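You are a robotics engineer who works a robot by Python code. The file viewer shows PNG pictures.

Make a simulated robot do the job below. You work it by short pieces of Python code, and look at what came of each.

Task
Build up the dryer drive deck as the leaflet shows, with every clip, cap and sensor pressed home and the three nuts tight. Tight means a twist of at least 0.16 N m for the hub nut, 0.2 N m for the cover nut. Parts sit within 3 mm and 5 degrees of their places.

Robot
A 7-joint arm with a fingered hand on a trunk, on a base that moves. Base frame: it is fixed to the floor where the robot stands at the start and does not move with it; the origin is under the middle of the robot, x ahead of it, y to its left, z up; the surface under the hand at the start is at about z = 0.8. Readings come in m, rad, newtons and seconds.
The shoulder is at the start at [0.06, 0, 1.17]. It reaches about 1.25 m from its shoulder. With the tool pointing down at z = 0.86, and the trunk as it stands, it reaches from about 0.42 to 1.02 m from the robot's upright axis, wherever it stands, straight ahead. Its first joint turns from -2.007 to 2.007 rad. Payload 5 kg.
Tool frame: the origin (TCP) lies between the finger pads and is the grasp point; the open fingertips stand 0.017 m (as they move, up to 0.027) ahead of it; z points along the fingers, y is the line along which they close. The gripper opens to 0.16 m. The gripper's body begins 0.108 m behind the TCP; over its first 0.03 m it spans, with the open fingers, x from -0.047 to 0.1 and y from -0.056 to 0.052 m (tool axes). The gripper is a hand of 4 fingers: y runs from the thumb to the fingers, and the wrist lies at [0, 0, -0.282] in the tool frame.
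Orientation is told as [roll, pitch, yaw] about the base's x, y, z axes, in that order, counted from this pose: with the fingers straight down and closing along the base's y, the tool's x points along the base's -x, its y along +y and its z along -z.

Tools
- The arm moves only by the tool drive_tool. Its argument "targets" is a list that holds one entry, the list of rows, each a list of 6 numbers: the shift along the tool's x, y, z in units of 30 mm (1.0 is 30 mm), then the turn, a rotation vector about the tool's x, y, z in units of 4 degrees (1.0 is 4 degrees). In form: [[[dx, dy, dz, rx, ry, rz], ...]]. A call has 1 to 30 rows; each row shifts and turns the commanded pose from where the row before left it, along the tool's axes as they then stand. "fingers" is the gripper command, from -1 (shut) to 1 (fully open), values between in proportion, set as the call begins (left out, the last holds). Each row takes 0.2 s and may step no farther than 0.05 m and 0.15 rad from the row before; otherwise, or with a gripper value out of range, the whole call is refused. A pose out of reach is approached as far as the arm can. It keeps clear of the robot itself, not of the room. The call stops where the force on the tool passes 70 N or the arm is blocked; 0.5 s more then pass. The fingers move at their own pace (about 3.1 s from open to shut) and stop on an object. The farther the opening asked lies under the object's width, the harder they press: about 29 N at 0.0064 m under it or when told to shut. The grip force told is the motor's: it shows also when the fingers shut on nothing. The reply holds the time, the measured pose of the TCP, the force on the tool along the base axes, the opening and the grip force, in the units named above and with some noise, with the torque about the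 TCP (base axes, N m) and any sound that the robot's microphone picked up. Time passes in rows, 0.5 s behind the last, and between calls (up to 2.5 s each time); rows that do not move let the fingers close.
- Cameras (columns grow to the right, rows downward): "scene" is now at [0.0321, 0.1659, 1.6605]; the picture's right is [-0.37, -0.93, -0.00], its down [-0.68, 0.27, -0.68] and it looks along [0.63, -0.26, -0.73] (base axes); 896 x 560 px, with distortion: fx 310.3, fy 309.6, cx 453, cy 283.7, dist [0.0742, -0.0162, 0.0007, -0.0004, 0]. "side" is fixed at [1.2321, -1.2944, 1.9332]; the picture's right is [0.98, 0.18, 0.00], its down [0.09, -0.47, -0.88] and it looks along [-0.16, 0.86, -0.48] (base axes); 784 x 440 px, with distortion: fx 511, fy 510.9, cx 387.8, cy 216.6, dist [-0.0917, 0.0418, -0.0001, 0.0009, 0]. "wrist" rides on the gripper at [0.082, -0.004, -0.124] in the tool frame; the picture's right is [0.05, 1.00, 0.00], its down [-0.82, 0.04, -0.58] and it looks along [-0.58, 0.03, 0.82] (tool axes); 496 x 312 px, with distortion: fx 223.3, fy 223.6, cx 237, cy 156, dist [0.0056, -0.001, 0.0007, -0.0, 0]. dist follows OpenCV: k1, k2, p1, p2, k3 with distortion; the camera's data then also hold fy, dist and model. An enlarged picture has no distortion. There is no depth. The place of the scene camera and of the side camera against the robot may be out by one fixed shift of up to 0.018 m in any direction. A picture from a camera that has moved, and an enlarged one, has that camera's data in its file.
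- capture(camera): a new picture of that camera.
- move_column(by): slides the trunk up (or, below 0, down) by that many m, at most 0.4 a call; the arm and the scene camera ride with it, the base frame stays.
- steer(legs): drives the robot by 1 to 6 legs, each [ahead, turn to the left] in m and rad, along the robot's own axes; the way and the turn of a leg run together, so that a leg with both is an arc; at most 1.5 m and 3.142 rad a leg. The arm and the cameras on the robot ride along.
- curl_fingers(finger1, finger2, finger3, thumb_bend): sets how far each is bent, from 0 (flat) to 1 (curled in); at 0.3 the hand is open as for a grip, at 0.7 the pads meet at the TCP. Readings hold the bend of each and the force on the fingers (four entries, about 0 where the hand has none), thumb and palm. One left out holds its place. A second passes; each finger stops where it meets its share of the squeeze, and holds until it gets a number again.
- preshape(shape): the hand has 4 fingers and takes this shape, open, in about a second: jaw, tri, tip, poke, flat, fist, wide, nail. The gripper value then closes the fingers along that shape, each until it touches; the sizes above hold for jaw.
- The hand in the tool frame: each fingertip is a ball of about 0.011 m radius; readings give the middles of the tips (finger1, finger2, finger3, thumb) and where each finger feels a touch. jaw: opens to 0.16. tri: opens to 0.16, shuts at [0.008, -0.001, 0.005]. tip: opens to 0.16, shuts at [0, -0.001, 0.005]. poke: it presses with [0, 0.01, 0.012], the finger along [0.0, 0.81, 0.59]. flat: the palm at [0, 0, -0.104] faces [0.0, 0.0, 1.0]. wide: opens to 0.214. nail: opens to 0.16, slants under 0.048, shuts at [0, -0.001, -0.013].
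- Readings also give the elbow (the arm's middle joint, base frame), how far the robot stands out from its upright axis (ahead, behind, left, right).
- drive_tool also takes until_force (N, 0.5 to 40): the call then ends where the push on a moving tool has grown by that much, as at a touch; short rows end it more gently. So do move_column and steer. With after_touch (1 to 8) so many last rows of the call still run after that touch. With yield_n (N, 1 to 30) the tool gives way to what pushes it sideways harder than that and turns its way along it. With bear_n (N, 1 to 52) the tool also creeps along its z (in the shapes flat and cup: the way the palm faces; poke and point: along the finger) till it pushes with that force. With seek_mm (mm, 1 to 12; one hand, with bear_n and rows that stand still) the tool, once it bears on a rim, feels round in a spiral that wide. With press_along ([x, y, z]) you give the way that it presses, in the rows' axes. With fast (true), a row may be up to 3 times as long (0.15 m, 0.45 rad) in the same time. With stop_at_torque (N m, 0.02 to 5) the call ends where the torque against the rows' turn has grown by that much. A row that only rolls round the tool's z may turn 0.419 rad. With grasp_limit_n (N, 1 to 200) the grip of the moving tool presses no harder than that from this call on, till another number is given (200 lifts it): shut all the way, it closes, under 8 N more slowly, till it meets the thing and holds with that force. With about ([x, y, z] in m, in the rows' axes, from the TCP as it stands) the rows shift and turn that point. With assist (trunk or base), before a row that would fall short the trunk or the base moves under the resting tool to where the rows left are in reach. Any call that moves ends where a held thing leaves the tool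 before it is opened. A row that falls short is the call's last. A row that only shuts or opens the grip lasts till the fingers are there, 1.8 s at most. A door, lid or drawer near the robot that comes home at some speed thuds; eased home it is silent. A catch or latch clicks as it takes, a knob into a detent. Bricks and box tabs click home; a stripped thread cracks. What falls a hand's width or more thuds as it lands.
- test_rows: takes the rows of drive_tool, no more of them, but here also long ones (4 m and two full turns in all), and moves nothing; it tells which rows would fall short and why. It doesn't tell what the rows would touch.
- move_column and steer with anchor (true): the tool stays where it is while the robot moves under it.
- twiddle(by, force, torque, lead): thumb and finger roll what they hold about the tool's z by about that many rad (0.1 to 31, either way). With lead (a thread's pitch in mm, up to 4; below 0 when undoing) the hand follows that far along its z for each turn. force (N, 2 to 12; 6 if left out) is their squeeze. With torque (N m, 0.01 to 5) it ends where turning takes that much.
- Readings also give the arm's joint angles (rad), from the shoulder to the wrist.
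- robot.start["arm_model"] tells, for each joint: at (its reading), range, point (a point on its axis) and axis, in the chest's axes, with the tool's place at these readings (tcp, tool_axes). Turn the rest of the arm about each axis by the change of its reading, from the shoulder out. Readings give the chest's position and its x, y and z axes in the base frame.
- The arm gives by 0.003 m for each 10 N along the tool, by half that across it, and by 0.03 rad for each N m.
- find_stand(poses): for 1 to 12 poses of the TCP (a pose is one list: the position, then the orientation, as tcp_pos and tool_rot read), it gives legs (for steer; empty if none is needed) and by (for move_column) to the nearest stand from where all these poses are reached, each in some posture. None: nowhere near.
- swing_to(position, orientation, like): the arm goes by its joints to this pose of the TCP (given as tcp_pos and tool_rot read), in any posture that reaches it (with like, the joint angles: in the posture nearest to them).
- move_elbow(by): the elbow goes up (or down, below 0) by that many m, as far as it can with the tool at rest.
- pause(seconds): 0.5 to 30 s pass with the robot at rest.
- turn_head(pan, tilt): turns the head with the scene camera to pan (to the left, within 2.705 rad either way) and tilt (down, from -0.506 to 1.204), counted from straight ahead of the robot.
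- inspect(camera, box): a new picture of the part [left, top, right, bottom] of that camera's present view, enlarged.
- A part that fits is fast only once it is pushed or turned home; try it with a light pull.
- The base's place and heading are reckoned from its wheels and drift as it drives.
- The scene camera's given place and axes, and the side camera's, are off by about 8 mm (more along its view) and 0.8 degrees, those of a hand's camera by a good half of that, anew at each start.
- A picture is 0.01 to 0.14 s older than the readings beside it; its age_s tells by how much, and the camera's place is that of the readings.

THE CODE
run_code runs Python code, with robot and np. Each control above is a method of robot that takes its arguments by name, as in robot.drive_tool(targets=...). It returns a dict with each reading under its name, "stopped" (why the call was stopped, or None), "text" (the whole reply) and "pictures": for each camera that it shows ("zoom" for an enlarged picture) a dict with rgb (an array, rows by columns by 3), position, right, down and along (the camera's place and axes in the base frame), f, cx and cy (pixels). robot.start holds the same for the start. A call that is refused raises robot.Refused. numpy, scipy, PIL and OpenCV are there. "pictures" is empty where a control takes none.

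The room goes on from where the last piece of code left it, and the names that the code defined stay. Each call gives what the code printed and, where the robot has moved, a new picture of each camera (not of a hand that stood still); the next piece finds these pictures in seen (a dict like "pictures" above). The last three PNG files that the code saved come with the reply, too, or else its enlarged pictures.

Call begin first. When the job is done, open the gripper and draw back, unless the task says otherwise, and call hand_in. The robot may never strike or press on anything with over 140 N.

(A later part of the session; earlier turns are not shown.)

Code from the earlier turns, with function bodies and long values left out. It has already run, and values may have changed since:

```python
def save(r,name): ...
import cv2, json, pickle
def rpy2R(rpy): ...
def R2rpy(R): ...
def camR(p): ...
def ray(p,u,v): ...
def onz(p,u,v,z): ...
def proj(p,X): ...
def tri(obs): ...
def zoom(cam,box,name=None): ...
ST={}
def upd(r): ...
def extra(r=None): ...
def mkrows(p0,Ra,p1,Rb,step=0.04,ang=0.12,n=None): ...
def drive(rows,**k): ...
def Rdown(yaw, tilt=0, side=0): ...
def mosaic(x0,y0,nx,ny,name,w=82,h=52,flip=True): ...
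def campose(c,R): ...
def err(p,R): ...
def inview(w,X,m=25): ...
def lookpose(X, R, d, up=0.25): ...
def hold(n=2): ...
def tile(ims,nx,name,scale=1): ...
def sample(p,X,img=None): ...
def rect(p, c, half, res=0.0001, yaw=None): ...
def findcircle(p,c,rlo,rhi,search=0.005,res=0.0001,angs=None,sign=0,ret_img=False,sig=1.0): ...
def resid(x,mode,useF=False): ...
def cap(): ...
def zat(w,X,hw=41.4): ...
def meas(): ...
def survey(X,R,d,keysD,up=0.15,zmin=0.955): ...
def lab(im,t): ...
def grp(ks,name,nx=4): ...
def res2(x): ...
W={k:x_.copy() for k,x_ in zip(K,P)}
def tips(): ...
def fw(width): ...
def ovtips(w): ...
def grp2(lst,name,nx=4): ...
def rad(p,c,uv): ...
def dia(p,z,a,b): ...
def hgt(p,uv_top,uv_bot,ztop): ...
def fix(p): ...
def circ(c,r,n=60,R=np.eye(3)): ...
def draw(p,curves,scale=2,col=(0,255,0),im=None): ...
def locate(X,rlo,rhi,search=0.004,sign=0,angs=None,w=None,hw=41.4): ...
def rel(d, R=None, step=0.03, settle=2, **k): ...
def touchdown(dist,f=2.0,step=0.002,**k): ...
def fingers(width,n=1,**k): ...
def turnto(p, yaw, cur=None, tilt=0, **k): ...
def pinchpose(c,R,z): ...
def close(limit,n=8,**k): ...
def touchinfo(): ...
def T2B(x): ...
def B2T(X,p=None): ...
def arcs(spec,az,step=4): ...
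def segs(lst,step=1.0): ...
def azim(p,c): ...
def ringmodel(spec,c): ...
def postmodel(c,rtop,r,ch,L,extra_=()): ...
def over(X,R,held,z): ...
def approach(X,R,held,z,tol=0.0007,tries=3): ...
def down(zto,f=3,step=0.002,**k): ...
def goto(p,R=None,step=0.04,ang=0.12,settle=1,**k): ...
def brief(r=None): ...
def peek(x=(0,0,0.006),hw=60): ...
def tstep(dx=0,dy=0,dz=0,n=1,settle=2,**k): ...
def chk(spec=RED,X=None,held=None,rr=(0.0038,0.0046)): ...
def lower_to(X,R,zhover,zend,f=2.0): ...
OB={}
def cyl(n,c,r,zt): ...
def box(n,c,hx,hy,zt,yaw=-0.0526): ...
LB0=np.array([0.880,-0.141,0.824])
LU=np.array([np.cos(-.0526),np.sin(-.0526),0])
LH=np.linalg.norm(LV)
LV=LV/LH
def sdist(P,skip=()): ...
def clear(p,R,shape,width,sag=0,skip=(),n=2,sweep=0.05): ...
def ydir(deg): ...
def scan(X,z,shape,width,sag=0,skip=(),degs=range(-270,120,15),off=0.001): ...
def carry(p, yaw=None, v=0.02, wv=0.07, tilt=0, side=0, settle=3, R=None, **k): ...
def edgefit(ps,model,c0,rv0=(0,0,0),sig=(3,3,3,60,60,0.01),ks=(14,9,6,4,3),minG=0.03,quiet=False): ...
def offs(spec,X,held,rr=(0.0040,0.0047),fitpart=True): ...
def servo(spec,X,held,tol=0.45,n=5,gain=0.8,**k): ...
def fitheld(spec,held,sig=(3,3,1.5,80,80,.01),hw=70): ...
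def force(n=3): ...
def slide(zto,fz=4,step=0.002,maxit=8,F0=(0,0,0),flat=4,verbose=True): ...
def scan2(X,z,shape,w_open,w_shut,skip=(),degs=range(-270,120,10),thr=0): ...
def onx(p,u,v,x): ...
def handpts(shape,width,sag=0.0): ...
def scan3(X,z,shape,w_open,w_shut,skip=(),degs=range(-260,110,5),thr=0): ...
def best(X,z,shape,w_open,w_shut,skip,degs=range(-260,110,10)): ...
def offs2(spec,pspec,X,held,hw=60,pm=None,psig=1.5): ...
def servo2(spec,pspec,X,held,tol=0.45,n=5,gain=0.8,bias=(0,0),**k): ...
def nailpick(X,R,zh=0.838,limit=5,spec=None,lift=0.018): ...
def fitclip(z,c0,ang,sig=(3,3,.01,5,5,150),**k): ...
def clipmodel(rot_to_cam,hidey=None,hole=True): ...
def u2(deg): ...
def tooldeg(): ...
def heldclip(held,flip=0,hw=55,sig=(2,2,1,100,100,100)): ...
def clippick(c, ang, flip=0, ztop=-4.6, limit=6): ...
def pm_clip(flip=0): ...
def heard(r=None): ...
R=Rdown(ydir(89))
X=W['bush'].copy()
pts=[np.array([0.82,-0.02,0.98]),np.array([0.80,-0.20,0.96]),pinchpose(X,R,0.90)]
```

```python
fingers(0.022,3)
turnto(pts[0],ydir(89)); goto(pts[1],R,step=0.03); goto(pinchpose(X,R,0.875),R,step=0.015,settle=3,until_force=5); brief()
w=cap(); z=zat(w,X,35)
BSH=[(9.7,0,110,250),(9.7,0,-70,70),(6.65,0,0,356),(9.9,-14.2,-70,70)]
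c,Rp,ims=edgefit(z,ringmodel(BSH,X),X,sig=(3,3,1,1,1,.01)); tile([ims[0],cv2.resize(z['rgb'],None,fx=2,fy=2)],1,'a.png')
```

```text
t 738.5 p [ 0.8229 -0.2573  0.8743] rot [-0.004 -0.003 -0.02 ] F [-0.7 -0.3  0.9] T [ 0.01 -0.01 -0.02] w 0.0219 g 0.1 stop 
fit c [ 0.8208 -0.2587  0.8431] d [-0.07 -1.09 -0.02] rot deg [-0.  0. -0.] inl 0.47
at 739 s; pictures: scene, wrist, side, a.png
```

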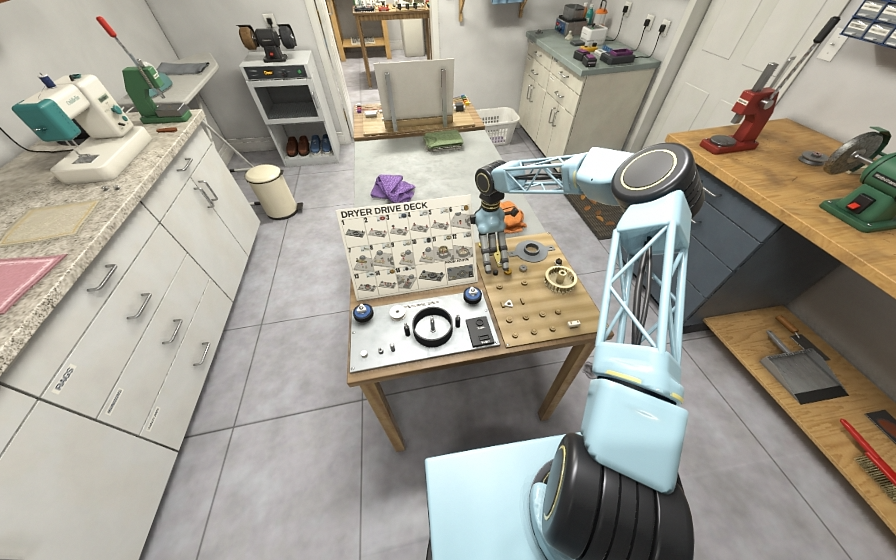

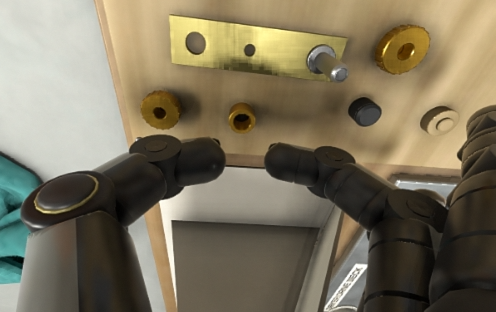

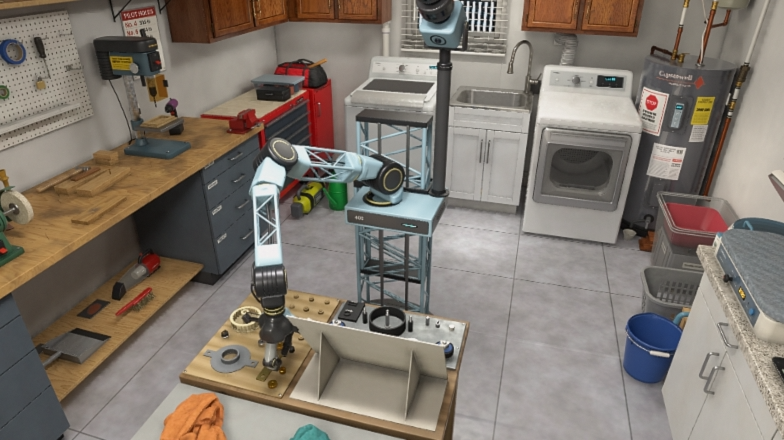

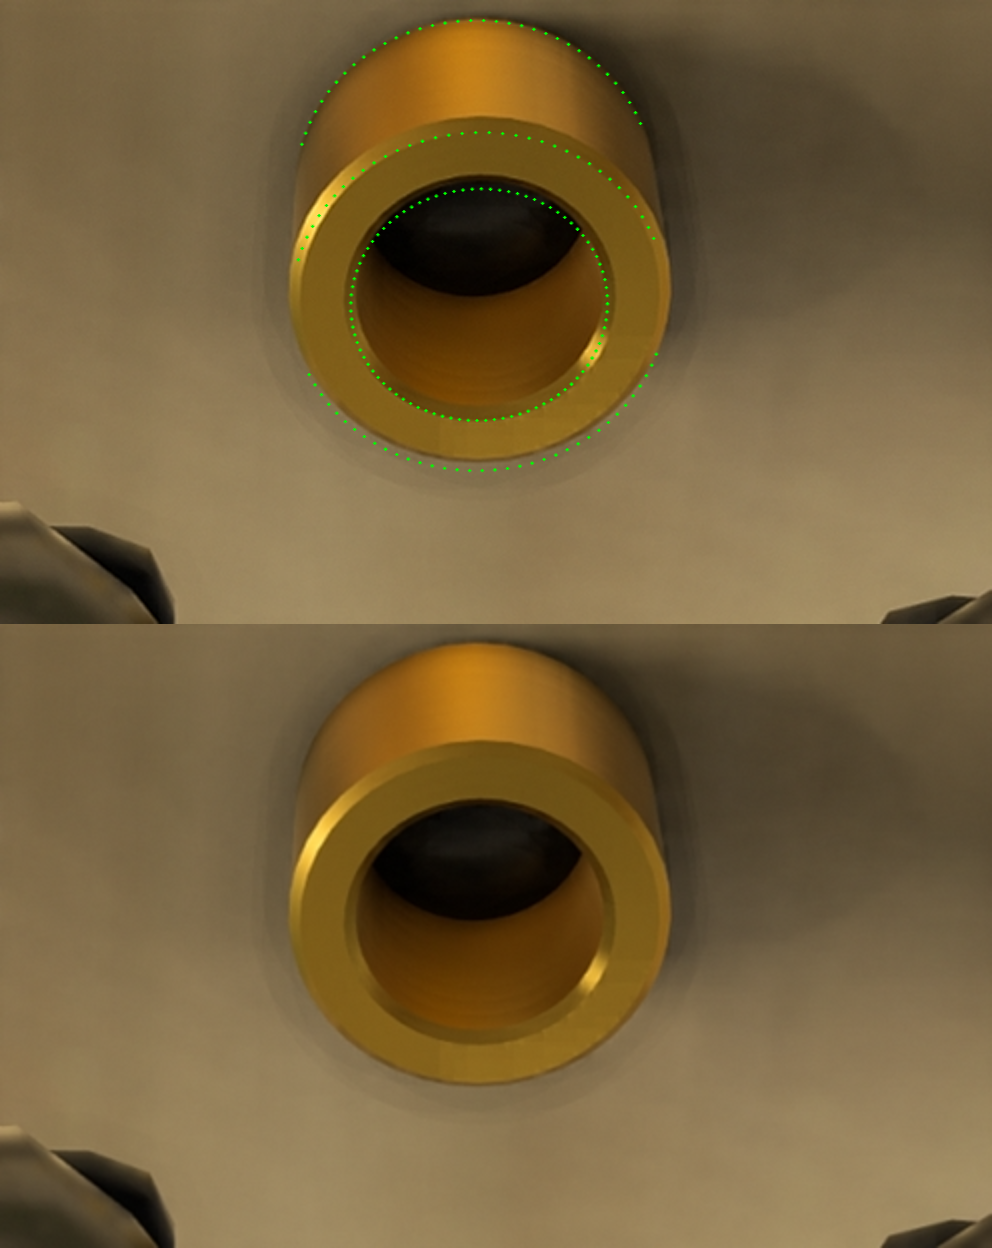

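```python
BSH=[(9.8,-0.3,110,250),(10,-0.5,-70,70),(7.0,0,-80,80),(6.5,-0.5,110,250),(10,-13.5,-70,70)]
X0=X.copy(); X0[2]=0.8425
c,Rp,ims=edgefit(z,ringmodel(BSH,X0),X0,sig=(3,3,.3,1,1,.01))
def ringpick(c,spec,R,ztop=-4.3,zh=0.010,hw=50,f=2.5):
    lower_to(c,R,c[2]+zh,c[2]+ztop*1e-3+0.001,f=f); hold(2); h=B2T(c)
    for i in range(4):
        h,n,im=fitheld(spec,h,sig=(2,2,1.5,2,2,.01),hw=hw); e=h[2]*1e3-ztop; ex=h[0]*1e3; ey=h[1]*1e3+1.3
        print('   z by reading',round((ST['p'][2]-c[2])*1e3,1))
        if abs(e)<0.5 and abs(ex)<0.8 and abs(ey)<1.2: break
        d=np.array([ex*0.7 if abs(ex)>0.6 else 0,ey*0.7 if abs(ey)>1 else 0,e*0.8]); tstep(*d,settle=3); h=h-d*1e-3*0.7
    return h,im
h,im=ringpick(c,BSH,R); brief(); touchinfo(); tile([ims[0],im],1,'a.png')
```

```text
fit c [ 0.8207 -0.2586  0.8424] d [-0.12 -1.04 -0.14] rot deg [ 0.   -0.01  0.  ] inl 0.92
t 742.6 p [ 0.8204 -0.2593  0.8402] rot [-0.004 -0.003 -0.02 ] F [-0.6 -0.7  0. ] T [ 0.   -0.03 -0.01] w 0.0219 g 0.0 stop 
[]
err [-0.4 -1.7]
fit c [ 0.8206 -0.2587  0.8428] d [-0.37 -0.39  0.46] rot deg [-0.   -0.02  0.  ] inl 0.96
held [ 0.02  0.27 -2.42] normal [-0.0026 -0.004  -1.    ]
   z by reading -2.0
fit c [ 0.8206 -0.259   0.8424] d [-0.38 -1.03  0.1 ] rot deg [-0.   -0.02  0.  ] inl 0.96
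held [ 0.38 -1.54 -3.57] normal [-0.0023 -0.0037 -1.    ]
   z by reading -3.6
fit c [ 0.8205 -0.2579  0.8416] d [ 0.12  0.7  -0.06] rot deg [-0.01 -0.02 -0.  ] inl 0.97
held [ 0.28 -0.84 -3.92] normal [-0.0025 -0.0042 -1.    ]
   z by reading -5.2
t 744.9 p [ 0.8204 -0.2574  0.8372] rot [-0.004 -0.003 -0.02 ] F [ 0.5 -0.4  0. ] T [ 0.01 -0.02 -0.02] w 0.0219 g 0.1 stop 
[]
at 745 s; pictures: scene, wrist, side, a.png
```

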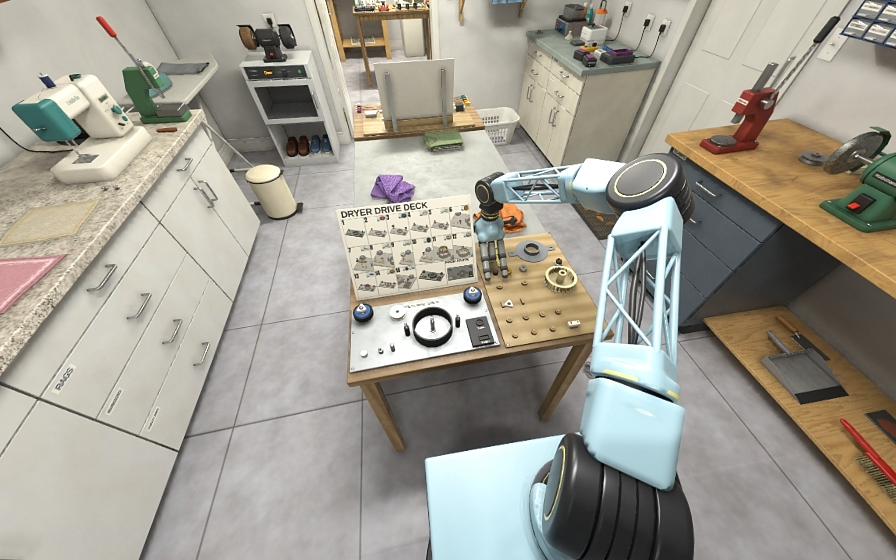

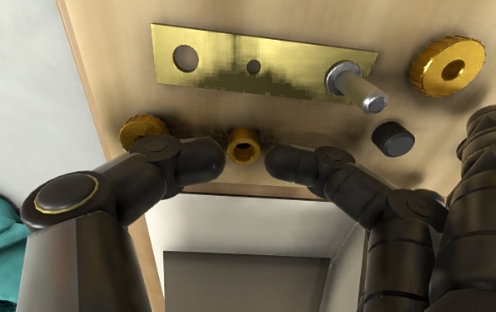

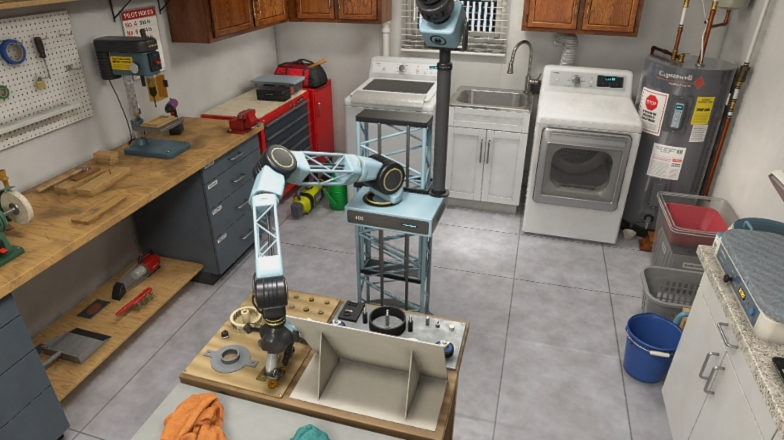

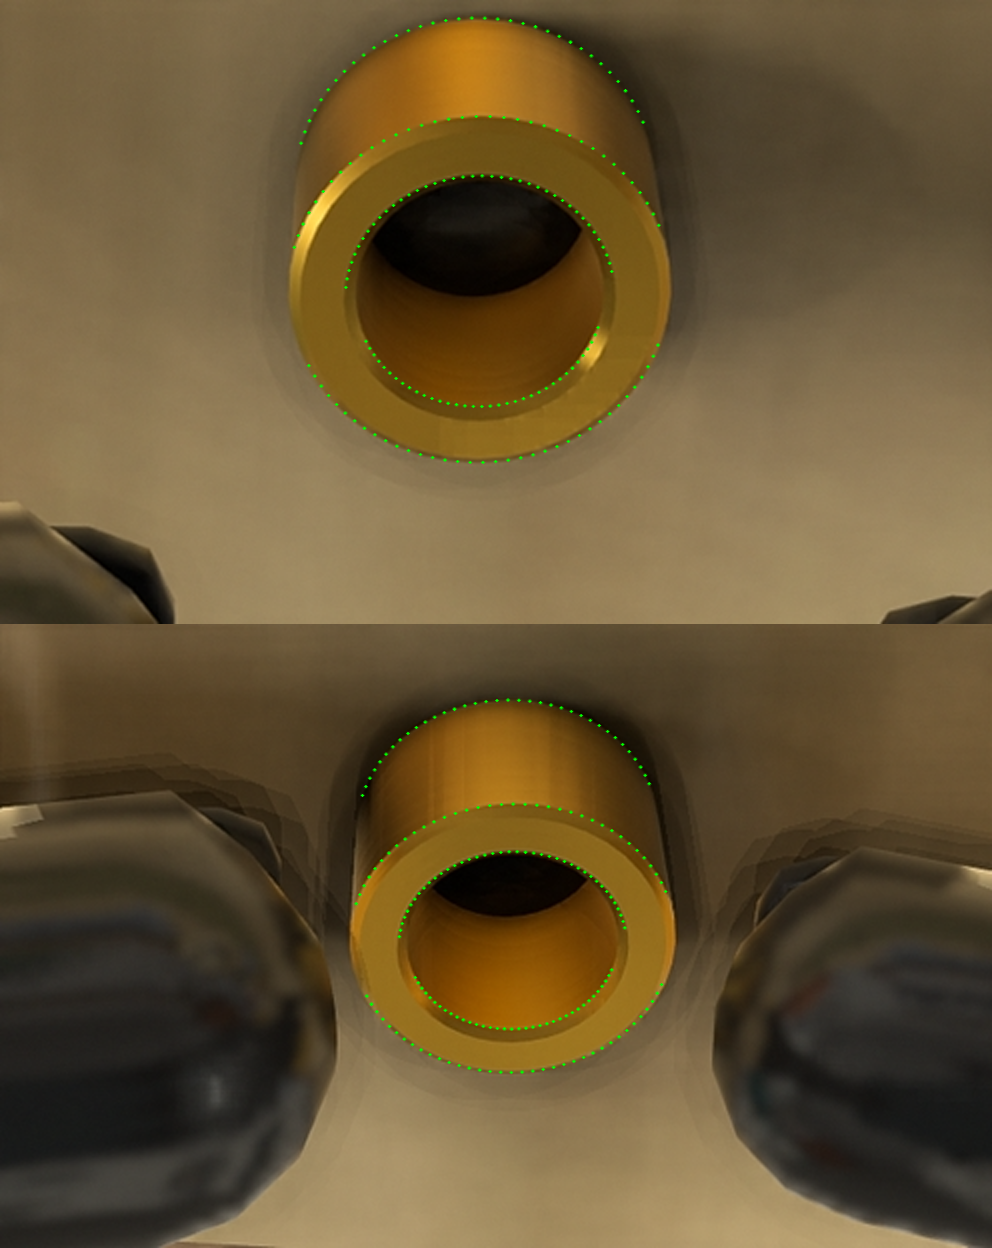

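```python
close(2.5,9); brief(); tips(); touchinfo()
h0,n0,im0=fitheld(BSH,h,sig=(2,2,1,60,60,.01),hw=50)
carry(ST['p']+[0,0,0.004],v=0.002); h1,n1,im1=fitheld(BSH,h0,sig=(2,2,1,60,60,.01),hw=50); upd(robot.pause(seconds=2)); h1,n1,im2=fitheld(BSH,h1,sig=(2,2,1,60,60,.01),hw=50); tips(); touchinfo()
tile([im0,im2],1,'a.png')
```

```text
t 747.5 p [ 0.8204 -0.2574  0.8371] rot [-0.004 -0.003 -0.02 ] F [-0.5 -0.1  1.3] T [ 0.    0.   -0.02] w 0.0115 g 2.5 stop 
nail w 0.0115 bend [0.12, 0.72, 0.12, 0.57] tips [[0.0301, 0.1126, -0.0061], [-0.0003, 0.0161, -0.0124], [-0.0298, 0.1131, -0.0059], [-0.0005, -0.0204, -0.0138]] ff [0.1, 2.8, 0.0, 0.0, 2.3, 0.1]
['touch: [-, [-0.0008, 0.0071, -0.0017], -, [0.0017, -0.011, -0.0023]]']
fit c [ 0.8205 -0.2584  0.8415] d [ 0.02 -0.46  0.06] rot deg [-0.21 -0.24  0.  ] inl 0.9
held [ 0.24 -1.3  -3.98] normal [ 0.0014 -0.0007 -1.    ]
fit c [ 0.8199 -0.2588  0.8449] d [-0.13  0.18  0.02] rot deg [-1.41 -0.01  0.  ] inl 0.89
held [ 0.38 -1.13 -4.  ] normal [-0.002   0.0208 -0.9998]
fit c [ 0.8199 -0.2588  0.8449] d [-0.01  0.    0.02] rot deg [-1.42 -0.02 -0.  ] inl 0.9
held [ 0.39 -1.13 -4.01] normal [-0.0019  0.0209 -0.9998]
nail w 0.0111 bend [0.12, 0.72, 0.12, 0.57] tips [[0.0301, 0.1126, -0.0061], [-0.0003, 0.0164, -0.0113], [-0.0298, 0.1131, -0.0059], [-0.0005, -0.0204, -0.0138]] ff [0.0, 2.2, 0.0, 0.0, 2.1, 0.1]
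['touch: [-, [-0.001, 0.0093, -0.0024], -, [0.0007, -0.0111, -0.0024]]']
at 751 s; pictures: scene, wrist, side, a.png
```

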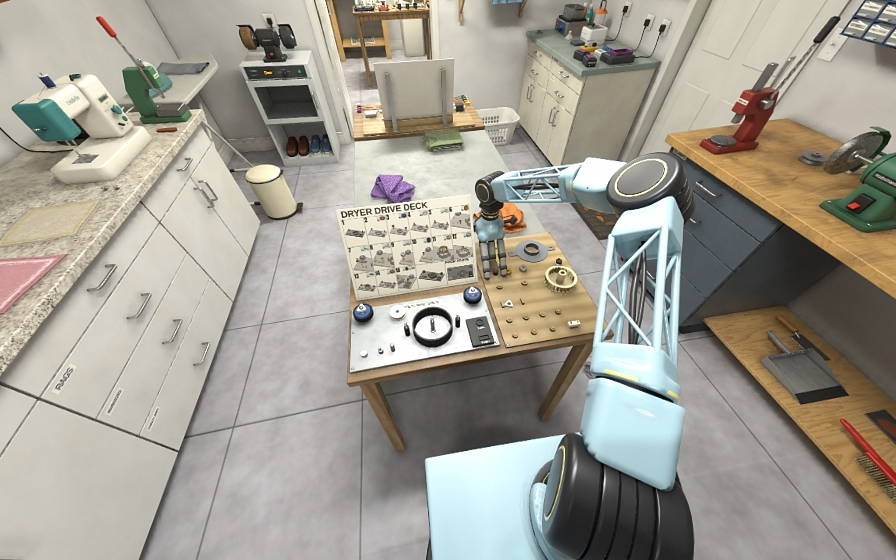

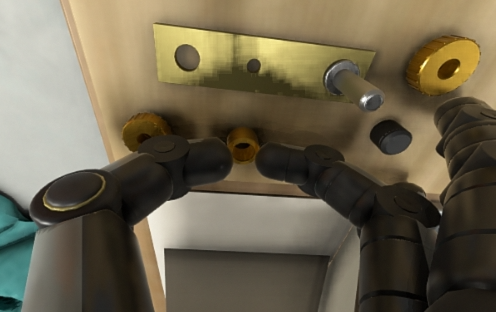

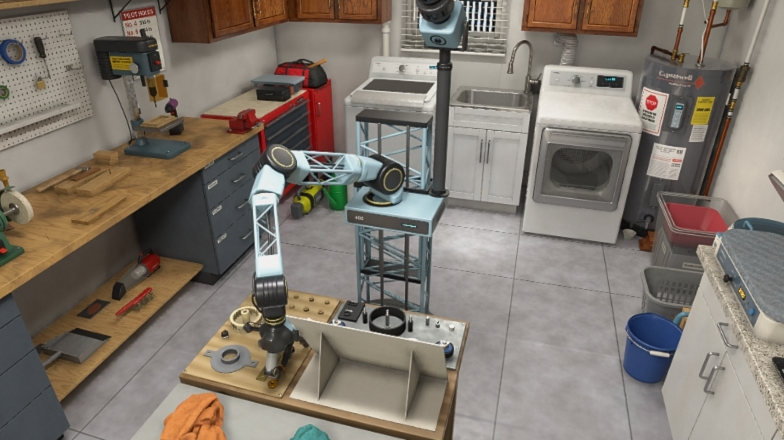

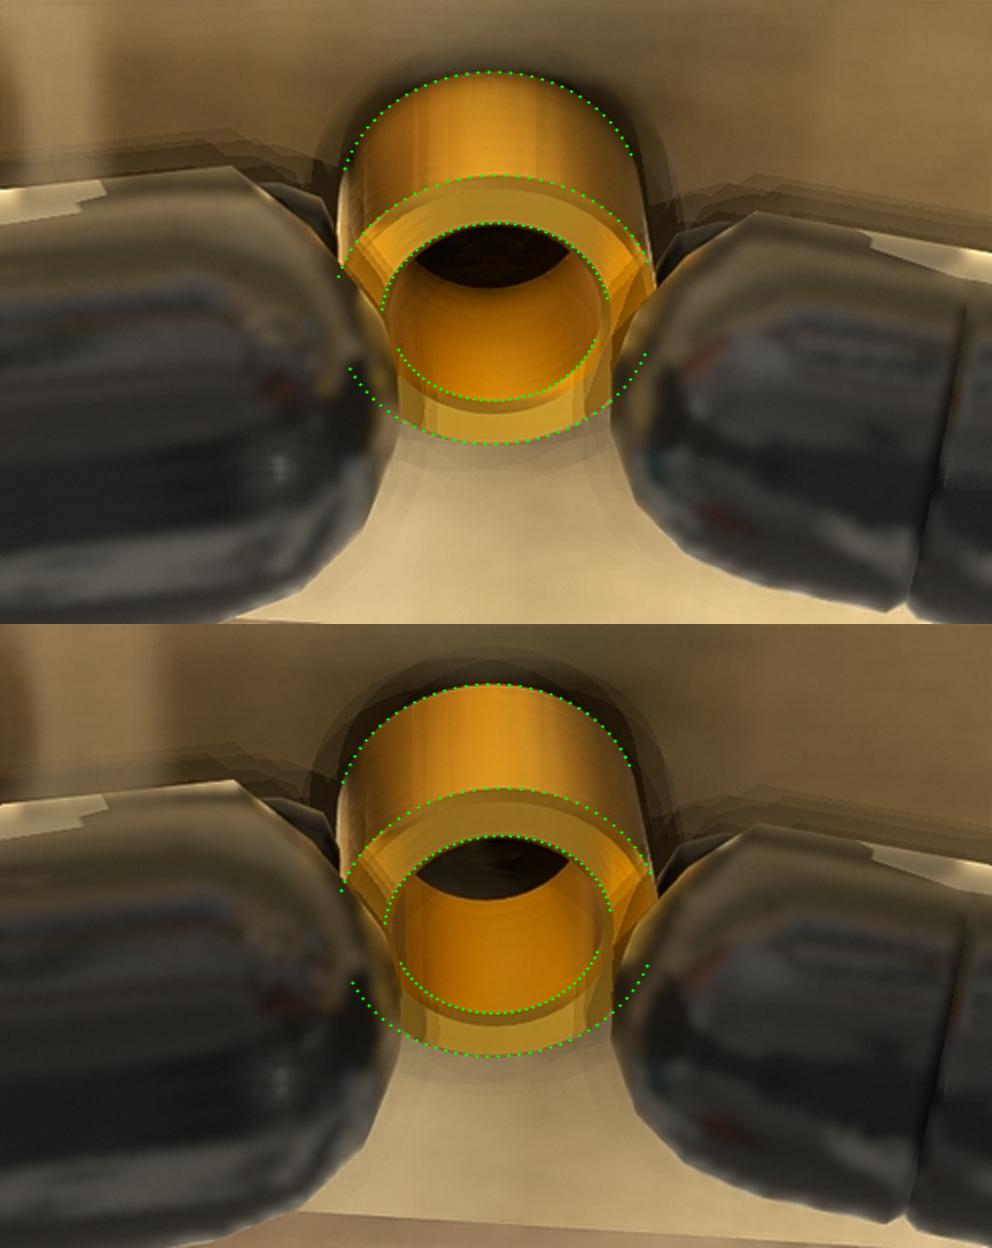

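```python
HELD=h1.copy(); del OB['bush']
carry(ST['p']+[-0.002,0,0.022],v=0.004); close(4,3); h1,n1,im1=fitheld(BSH,HELD,sig=(2,2,1,60,60,.01),hw=50); tips()
carry([0.80,-0.20,0.93],v=0.012); carry([0.84,0.0,0.94],v=0.02); h1,n1,im1=fitheld(BSH,h1,sig=(2,2,1,60,60,.01),hw=50)
X=W['piv'].copy(); R=Rdown(ydir(87)); HELD=h1.copy()
carry(over(X,R,HELD,0.94),ydir(87),v=0.025); carry(over(X,R,HELD,0.895),v=0.008); brief()
h1,n1,im1=fitheld(BSH,h1,sig=(2,2,1,60,60,.01),hw=80); HELD=h1.copy(); tile([im1],1,'a.png')
```

```text
fit c [ 0.8192 -0.2593  0.8675] d [ 0.13 -0.67 -0.18] rot deg [ 2.45 -0.3  -0.  ] inl 0.81
held [ 0.24 -1.8  -3.83] normal [ 0.0012 -0.0467 -0.9989]
nail w 0.011 bend [0.18, 0.73, 0.17, 0.57] tips [[0.0303, 0.1058, -0.0007], [0.0, 0.0155, -0.0122], [-0.0306, 0.1072, -0.0025], [0.0001, -0.0199, -0.0122]] ff [0.1, 3.8, 0.1, 0.0, 3.7, 0.1]
fit c [ 0.8392 -0.0015  0.9419] d [-0.02  0.35 -0.11] rot deg [-0.35  0.    0.  ] inl 0.83
held [ 0.27 -1.45 -3.71] normal [-0.0038  0.0091 -1.    ]
t 769.6 p [1.2055 0.0517 0.8967] rot [-0.007  0.002 -0.053] F [-0.6  0.8 -0.8] T [0.02 0.   0.03] w 0.0105 g 3.7 stop 
fit c [1.2057 0.0504 0.9001] d [ 0.21 -0.15 -0.36] rot deg [-0.58  0.41  0.  ] inl 0.85
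held [ 0.05 -1.58 -3.36] normal [-0.0044  0.0031 -1.    ]
at 770 s; pictures: scene, wrist, side, a.png
```

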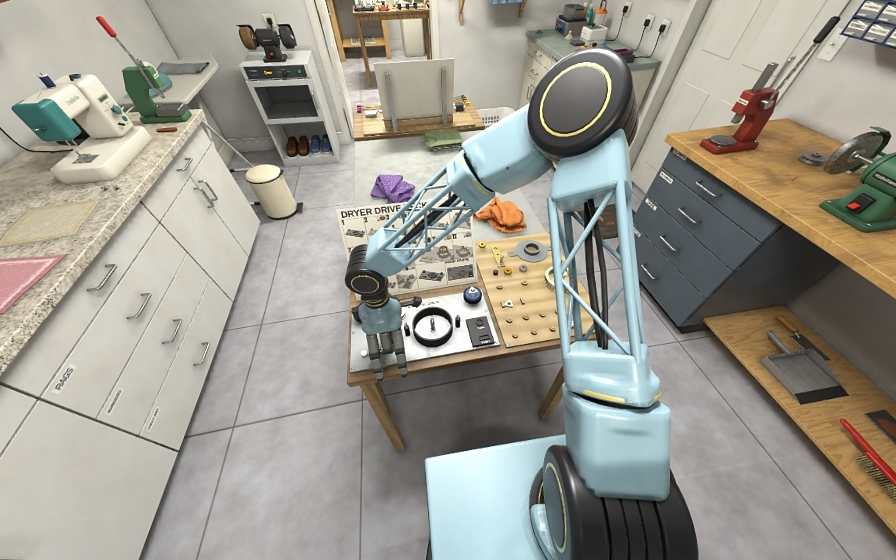

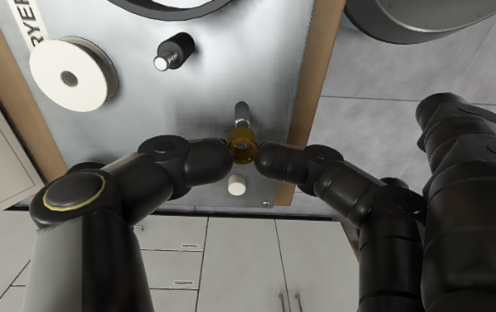

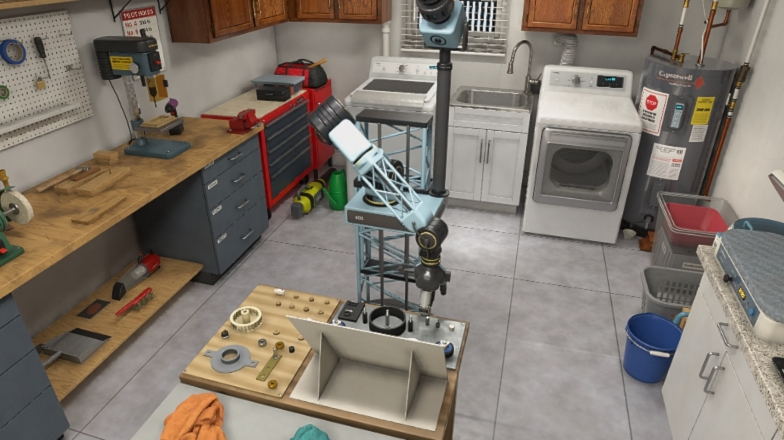

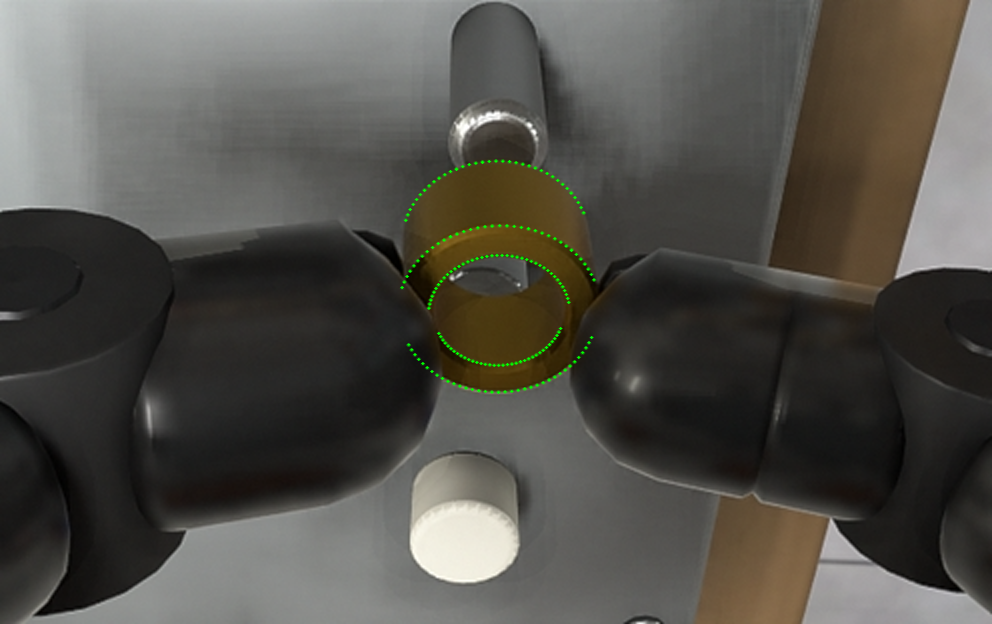

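```python
def lowpost(c,r,zb,z1,extra_=()):
    def m(p):
        az=azim(p,c); d=np.linalg.norm((p['position']-c)[:2]); da=np.arccos(min(1,r*1e-3/max(d,1e-6)))
        P,T=arcs([(r,zb,-75,75)]+list(extra_),az,4)
        l=[((r*np.cos(az+s_*da),r*np.sin(az+s_*da),zb+1),(r*np.cos(az+s_*da),r*np.sin(az+s_*da),z1)) for s_ in(-1,1)]
        P2,T2=segs(l,0.8); return np.vstack([P,P2]),np.vstack([T,T2])
    return m
def offs3(pm,postm,X,held,hw=70,psig=1.5,dz=0,sig=(2,2,.4,100,100,.01)):
    z=peek(held+np.array([0,0,dz]),hw); c0=z['tcp']+z['Rt']@held
    c,Rp,ims=edgefit(z,pm(z,c0),c0,sig=sig,quiet=True); nrm=z['Rt'].T@Rp[:,2]
    ca,_,ims2=edgefit(z,postm,X,sig=(psig,psig,.01,.01,.01,.01),ks=(8,6,4,3),quiet=True)
    im=draw(z,[np.repeat(ca+postm(z)[0],2,0)],im=ims[0],col=(0,255,255))
    d=(B2T(ca,z)-B2T(c,z))*1e3; print('  off',np.round(d,2),'part',np.round(B2T(c,z)*1e3,1),'n',np.round(nrm[:2],3),'post',np.round((ca-X)[:2]*1e3,1)); return d,im,nrm
def servo3(pm,postm,X,held,tol=0.4,n=4,gain=0.9,H=0,bias=(0,0),**k):
    for i in range(n):
        d,im,nr=offs3(pm,postm,X,held,**k); d=d[:2]+nr[:2]*H+bias   # H: depth of the part's bottom under its top
        if np.hypot(d[0],d[1])<tol: break
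        if i<n-1: tstep(gain*d[0],gain*d[1],0,settle=3)
    return im
rm=lambda spec:(lambda z,c0: ringmodel(spec,c0))
PIV=lowpost(X,6,-32.5,-14)
approach(X,R,HELD,0.878)
im=servo3(rm(BSH),PIV,X,HELD,hw=75,dz=0.012,H=14)
r=down(0.860,2,step=0.001); extra()
h1,n1,im1=fitheld(BSH,HELD,sig=(2,2,1,60,60,.01),hw=60); tile([im,im1],1,'a.png')
```

```text
approach err mm [-0.3  1.5  0.4]
  off [-0.05 -1.54 17.18] part [-0.  -1.6 -3.3] n [-0.001  0.001] post [-0.2 -0. ]
  off [ 0.23 -0.2  16.19] part [-0.  -1.6 -3.3] n [-0.005  0.001] post [ 0.1 -0. ]
t 777.8 p [1.2056 0.0537 0.8602] rot [-0.001  0.003 -0.052] F [ 0.2 -1.5  0.4] T [-0.02 -0.01  0.04] w 0.0108 g 4.3 stop 
   >> touch: [-, [-0.0014, 0.0079, -0.0013], -, [0.0023, -0.0113, -0.0015]] | joints allow a turn about the tool's z of: [6.283, -1.396]
fit c [1.2057 0.0521 0.8634] d [-0.09 -0.09 -0.05] rot deg [0.76 0.64 0.  ] inl 0.87
held [ 0.13 -1.68 -3.31] normal [-0.0091 -0.0129 -0.9999]
at 778 s; pictures: scene, wrist, side, a.png
```

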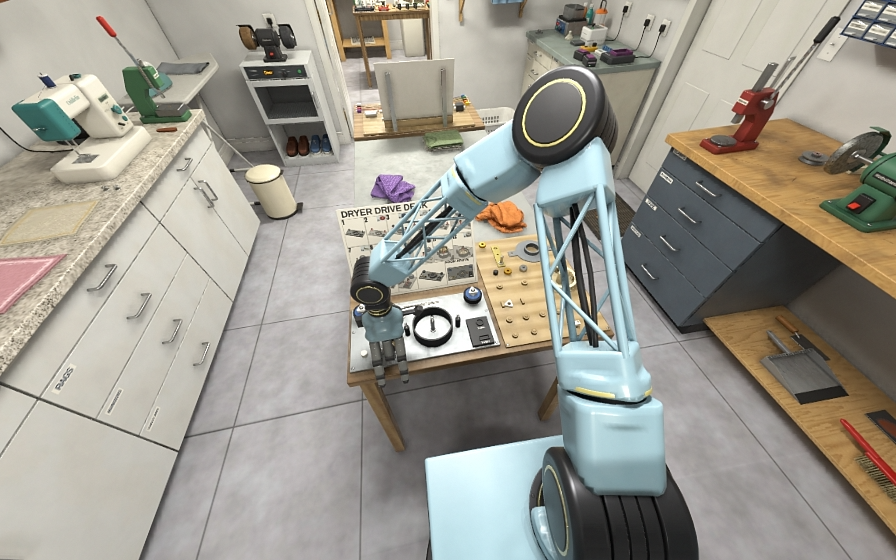

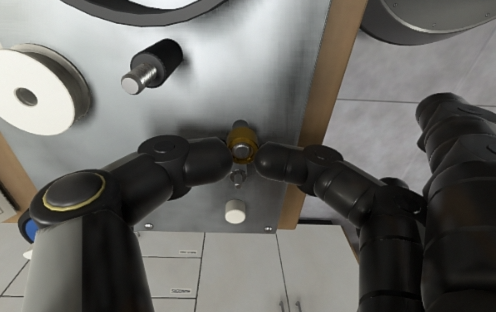

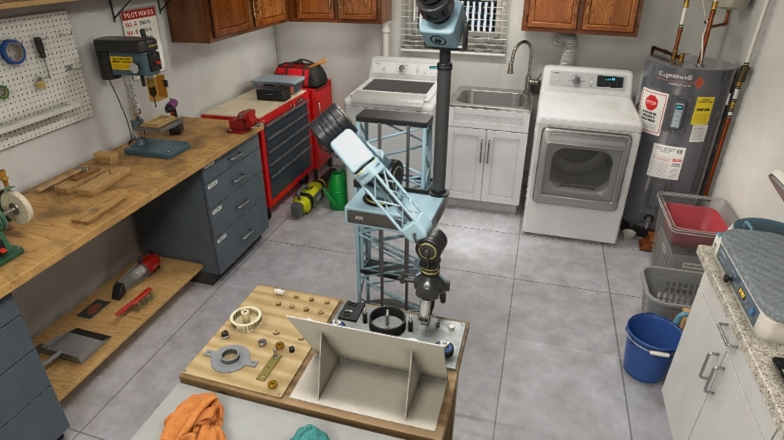

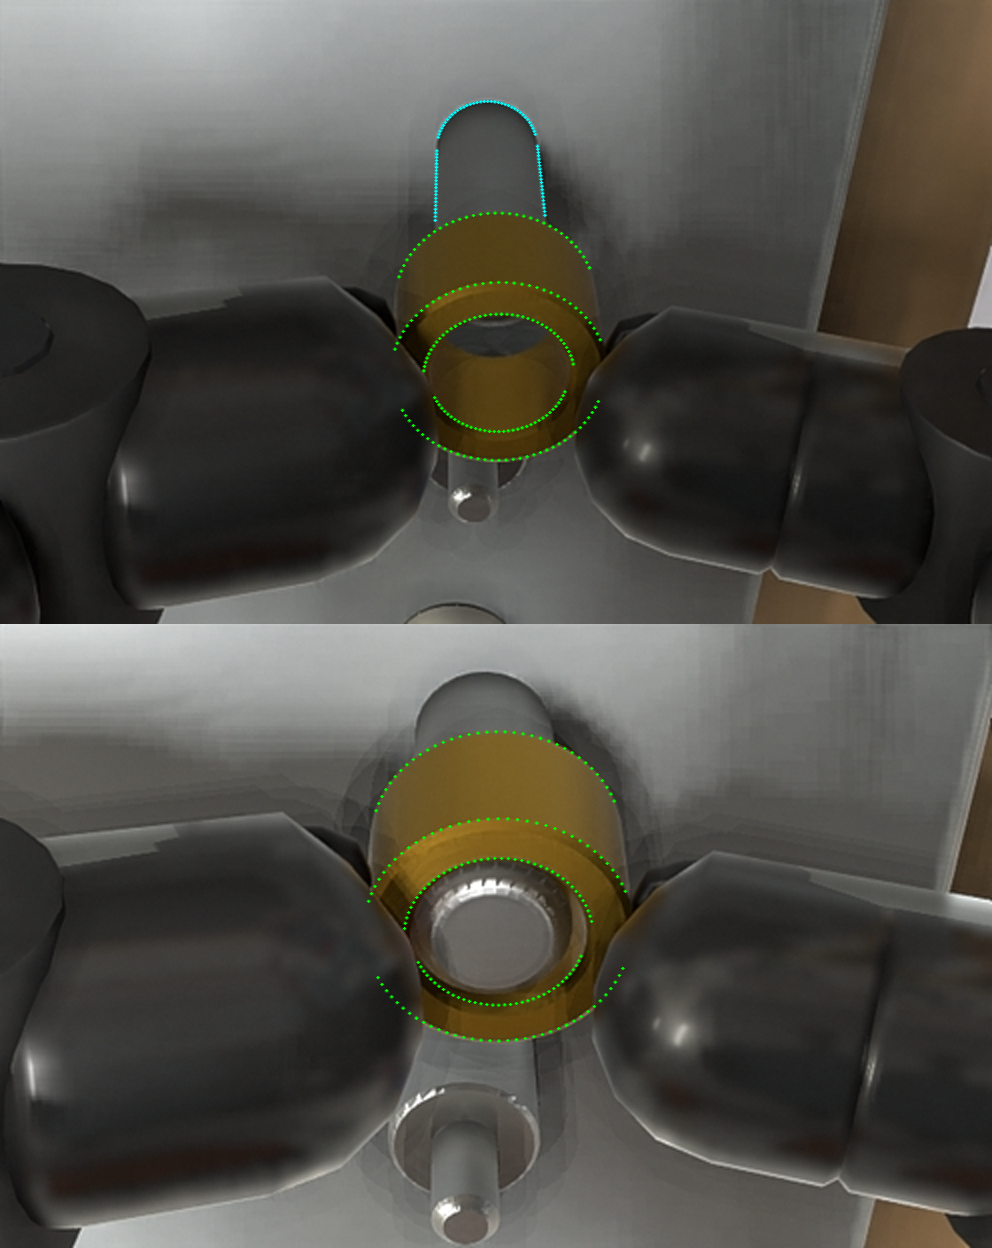

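```python
r=down(0.853,2,step=0.001); touchinfo()
fingers(0.026,5); extra(); rel([0,0,0.025],step=0.008,settle=3)
Xb=np.array([X[0],X[1],0.846]); w=cap(); z=zat(w,Xb,45)
c,Rp,ims=edgefit(z,ringmodel([(10,-0.5,-90,90),(10,-13.5,-70,70)],Xb),Xb,sig=(2,2,2,1,1,.01)); tile(ims,1,'a.png')
```

```text
t 779.8 p [1.2052 0.0525 0.8527] rot [-0.001  0.003 -0.052] F [-0.4 -0.3 -0.5] T [ 0.04 -0.01  0.  ] w 0.0108 g 3.8 stop 
['touch: [-, [-0.0018, 0.0079, -0.0022], -, [0.0014, -0.012, -0.0021]]']
   >> mean force: [0.02, -0.14, 0.03] | joints allow a turn about the tool's z of: [6.283, -1.396]
fit c [1.2059 0.0509 0.8458] d [-0.04 -0.37 -0.21] rot deg [-0. -0.  0.] inl 0.99
at 784 s; pictures: scene, wrist, side, a.png
```

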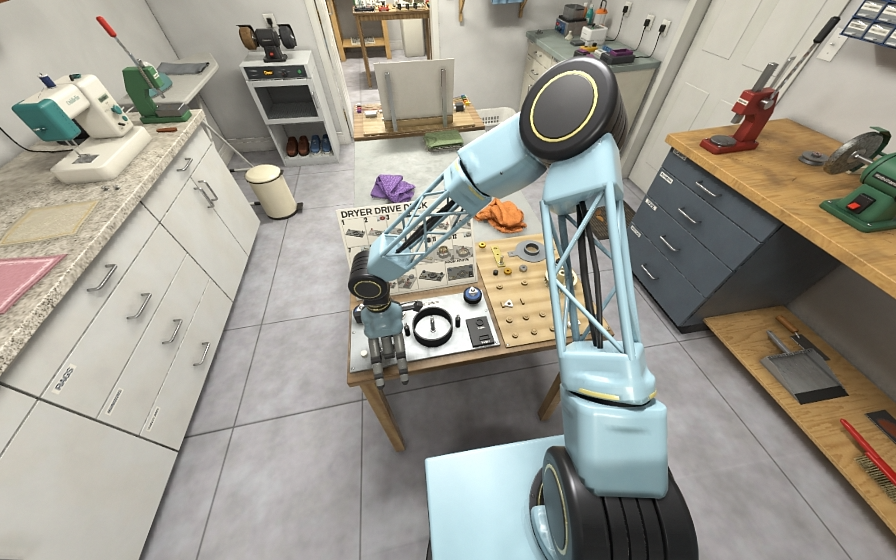

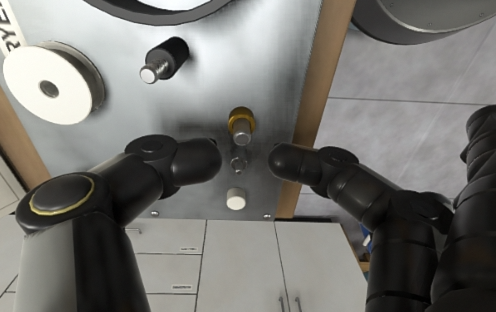

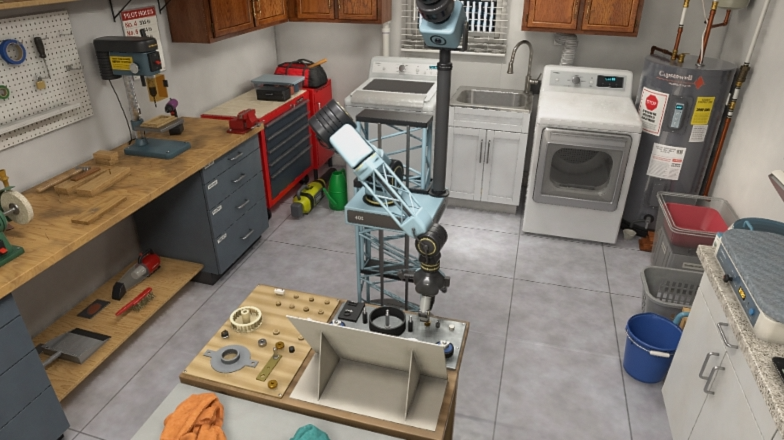

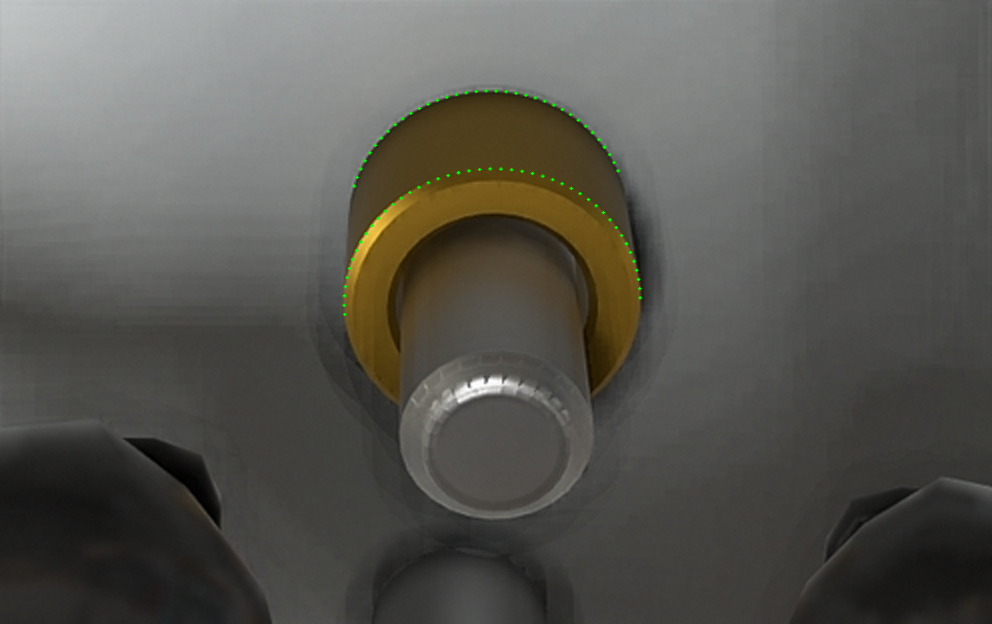

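```python
cyl('bushD',W['piv'],0.010,0.846)
goto([1.15,0.05,0.99],None)
upd(robot.preshape(shape='tri')); ims=[]
for wv in (0.04,0.02,0.01,-1):
    fingers(wv,8,grasp_limit_n=6); tips(); ims.append(cap())
tile(ims,2,'a.png')
```

```text
tri w 0.0404 bend [0.6, 0.6, 0.01, 0.6] tips [[0.0292, 0.0293, 0.0071], [0.0002, 0.0307, 0.0054], [-0.0303, 0.1252, -0.0148], [0.0003, -0.0326, 0.0039]] ff [0.0, 0.1, 0.1, 0.0, 0.1, 0.0]
tri w 0.0195 bend [0.65, 0.65, 0.02, 0.65] tips [[0.0301, 0.0211, 0.0063], [0.0002, 0.0204, 0.0058], [-0.0301, 0.1237, -0.0148], [-0.0004, -0.0215, 0.0045]] ff [0.0, 0.0, 0.0, 0.0, 0.0, 0.1]
tri w 0.0101 bend [0.68, 0.68, 0.02, 0.67] tips [[0.0292, 0.0154, 0.0058], [0.0004, 0.0151, 0.0069], [-0.0298, 0.1249, -0.0149], [-0.0001, -0.0184, 0.0038]] ff [0.0, 0.1, 0.1, 0.0, 0.0, 0.0]
tri w 0.0 bend [0.72, 0.7, 0.26, 0.7] tips [[0.0302, 0.0041, 0.0052], [-0.0006, 0.0084, 0.0074], [-0.0302, 0.0956, 0.0046], [-0.0002, -0.0095, 0.004]] ff [0.0, 0.0, 0.1, 0.0, 0.0, 0.1]
at 798 s; pictures: scene, wrist, side, a.png
```

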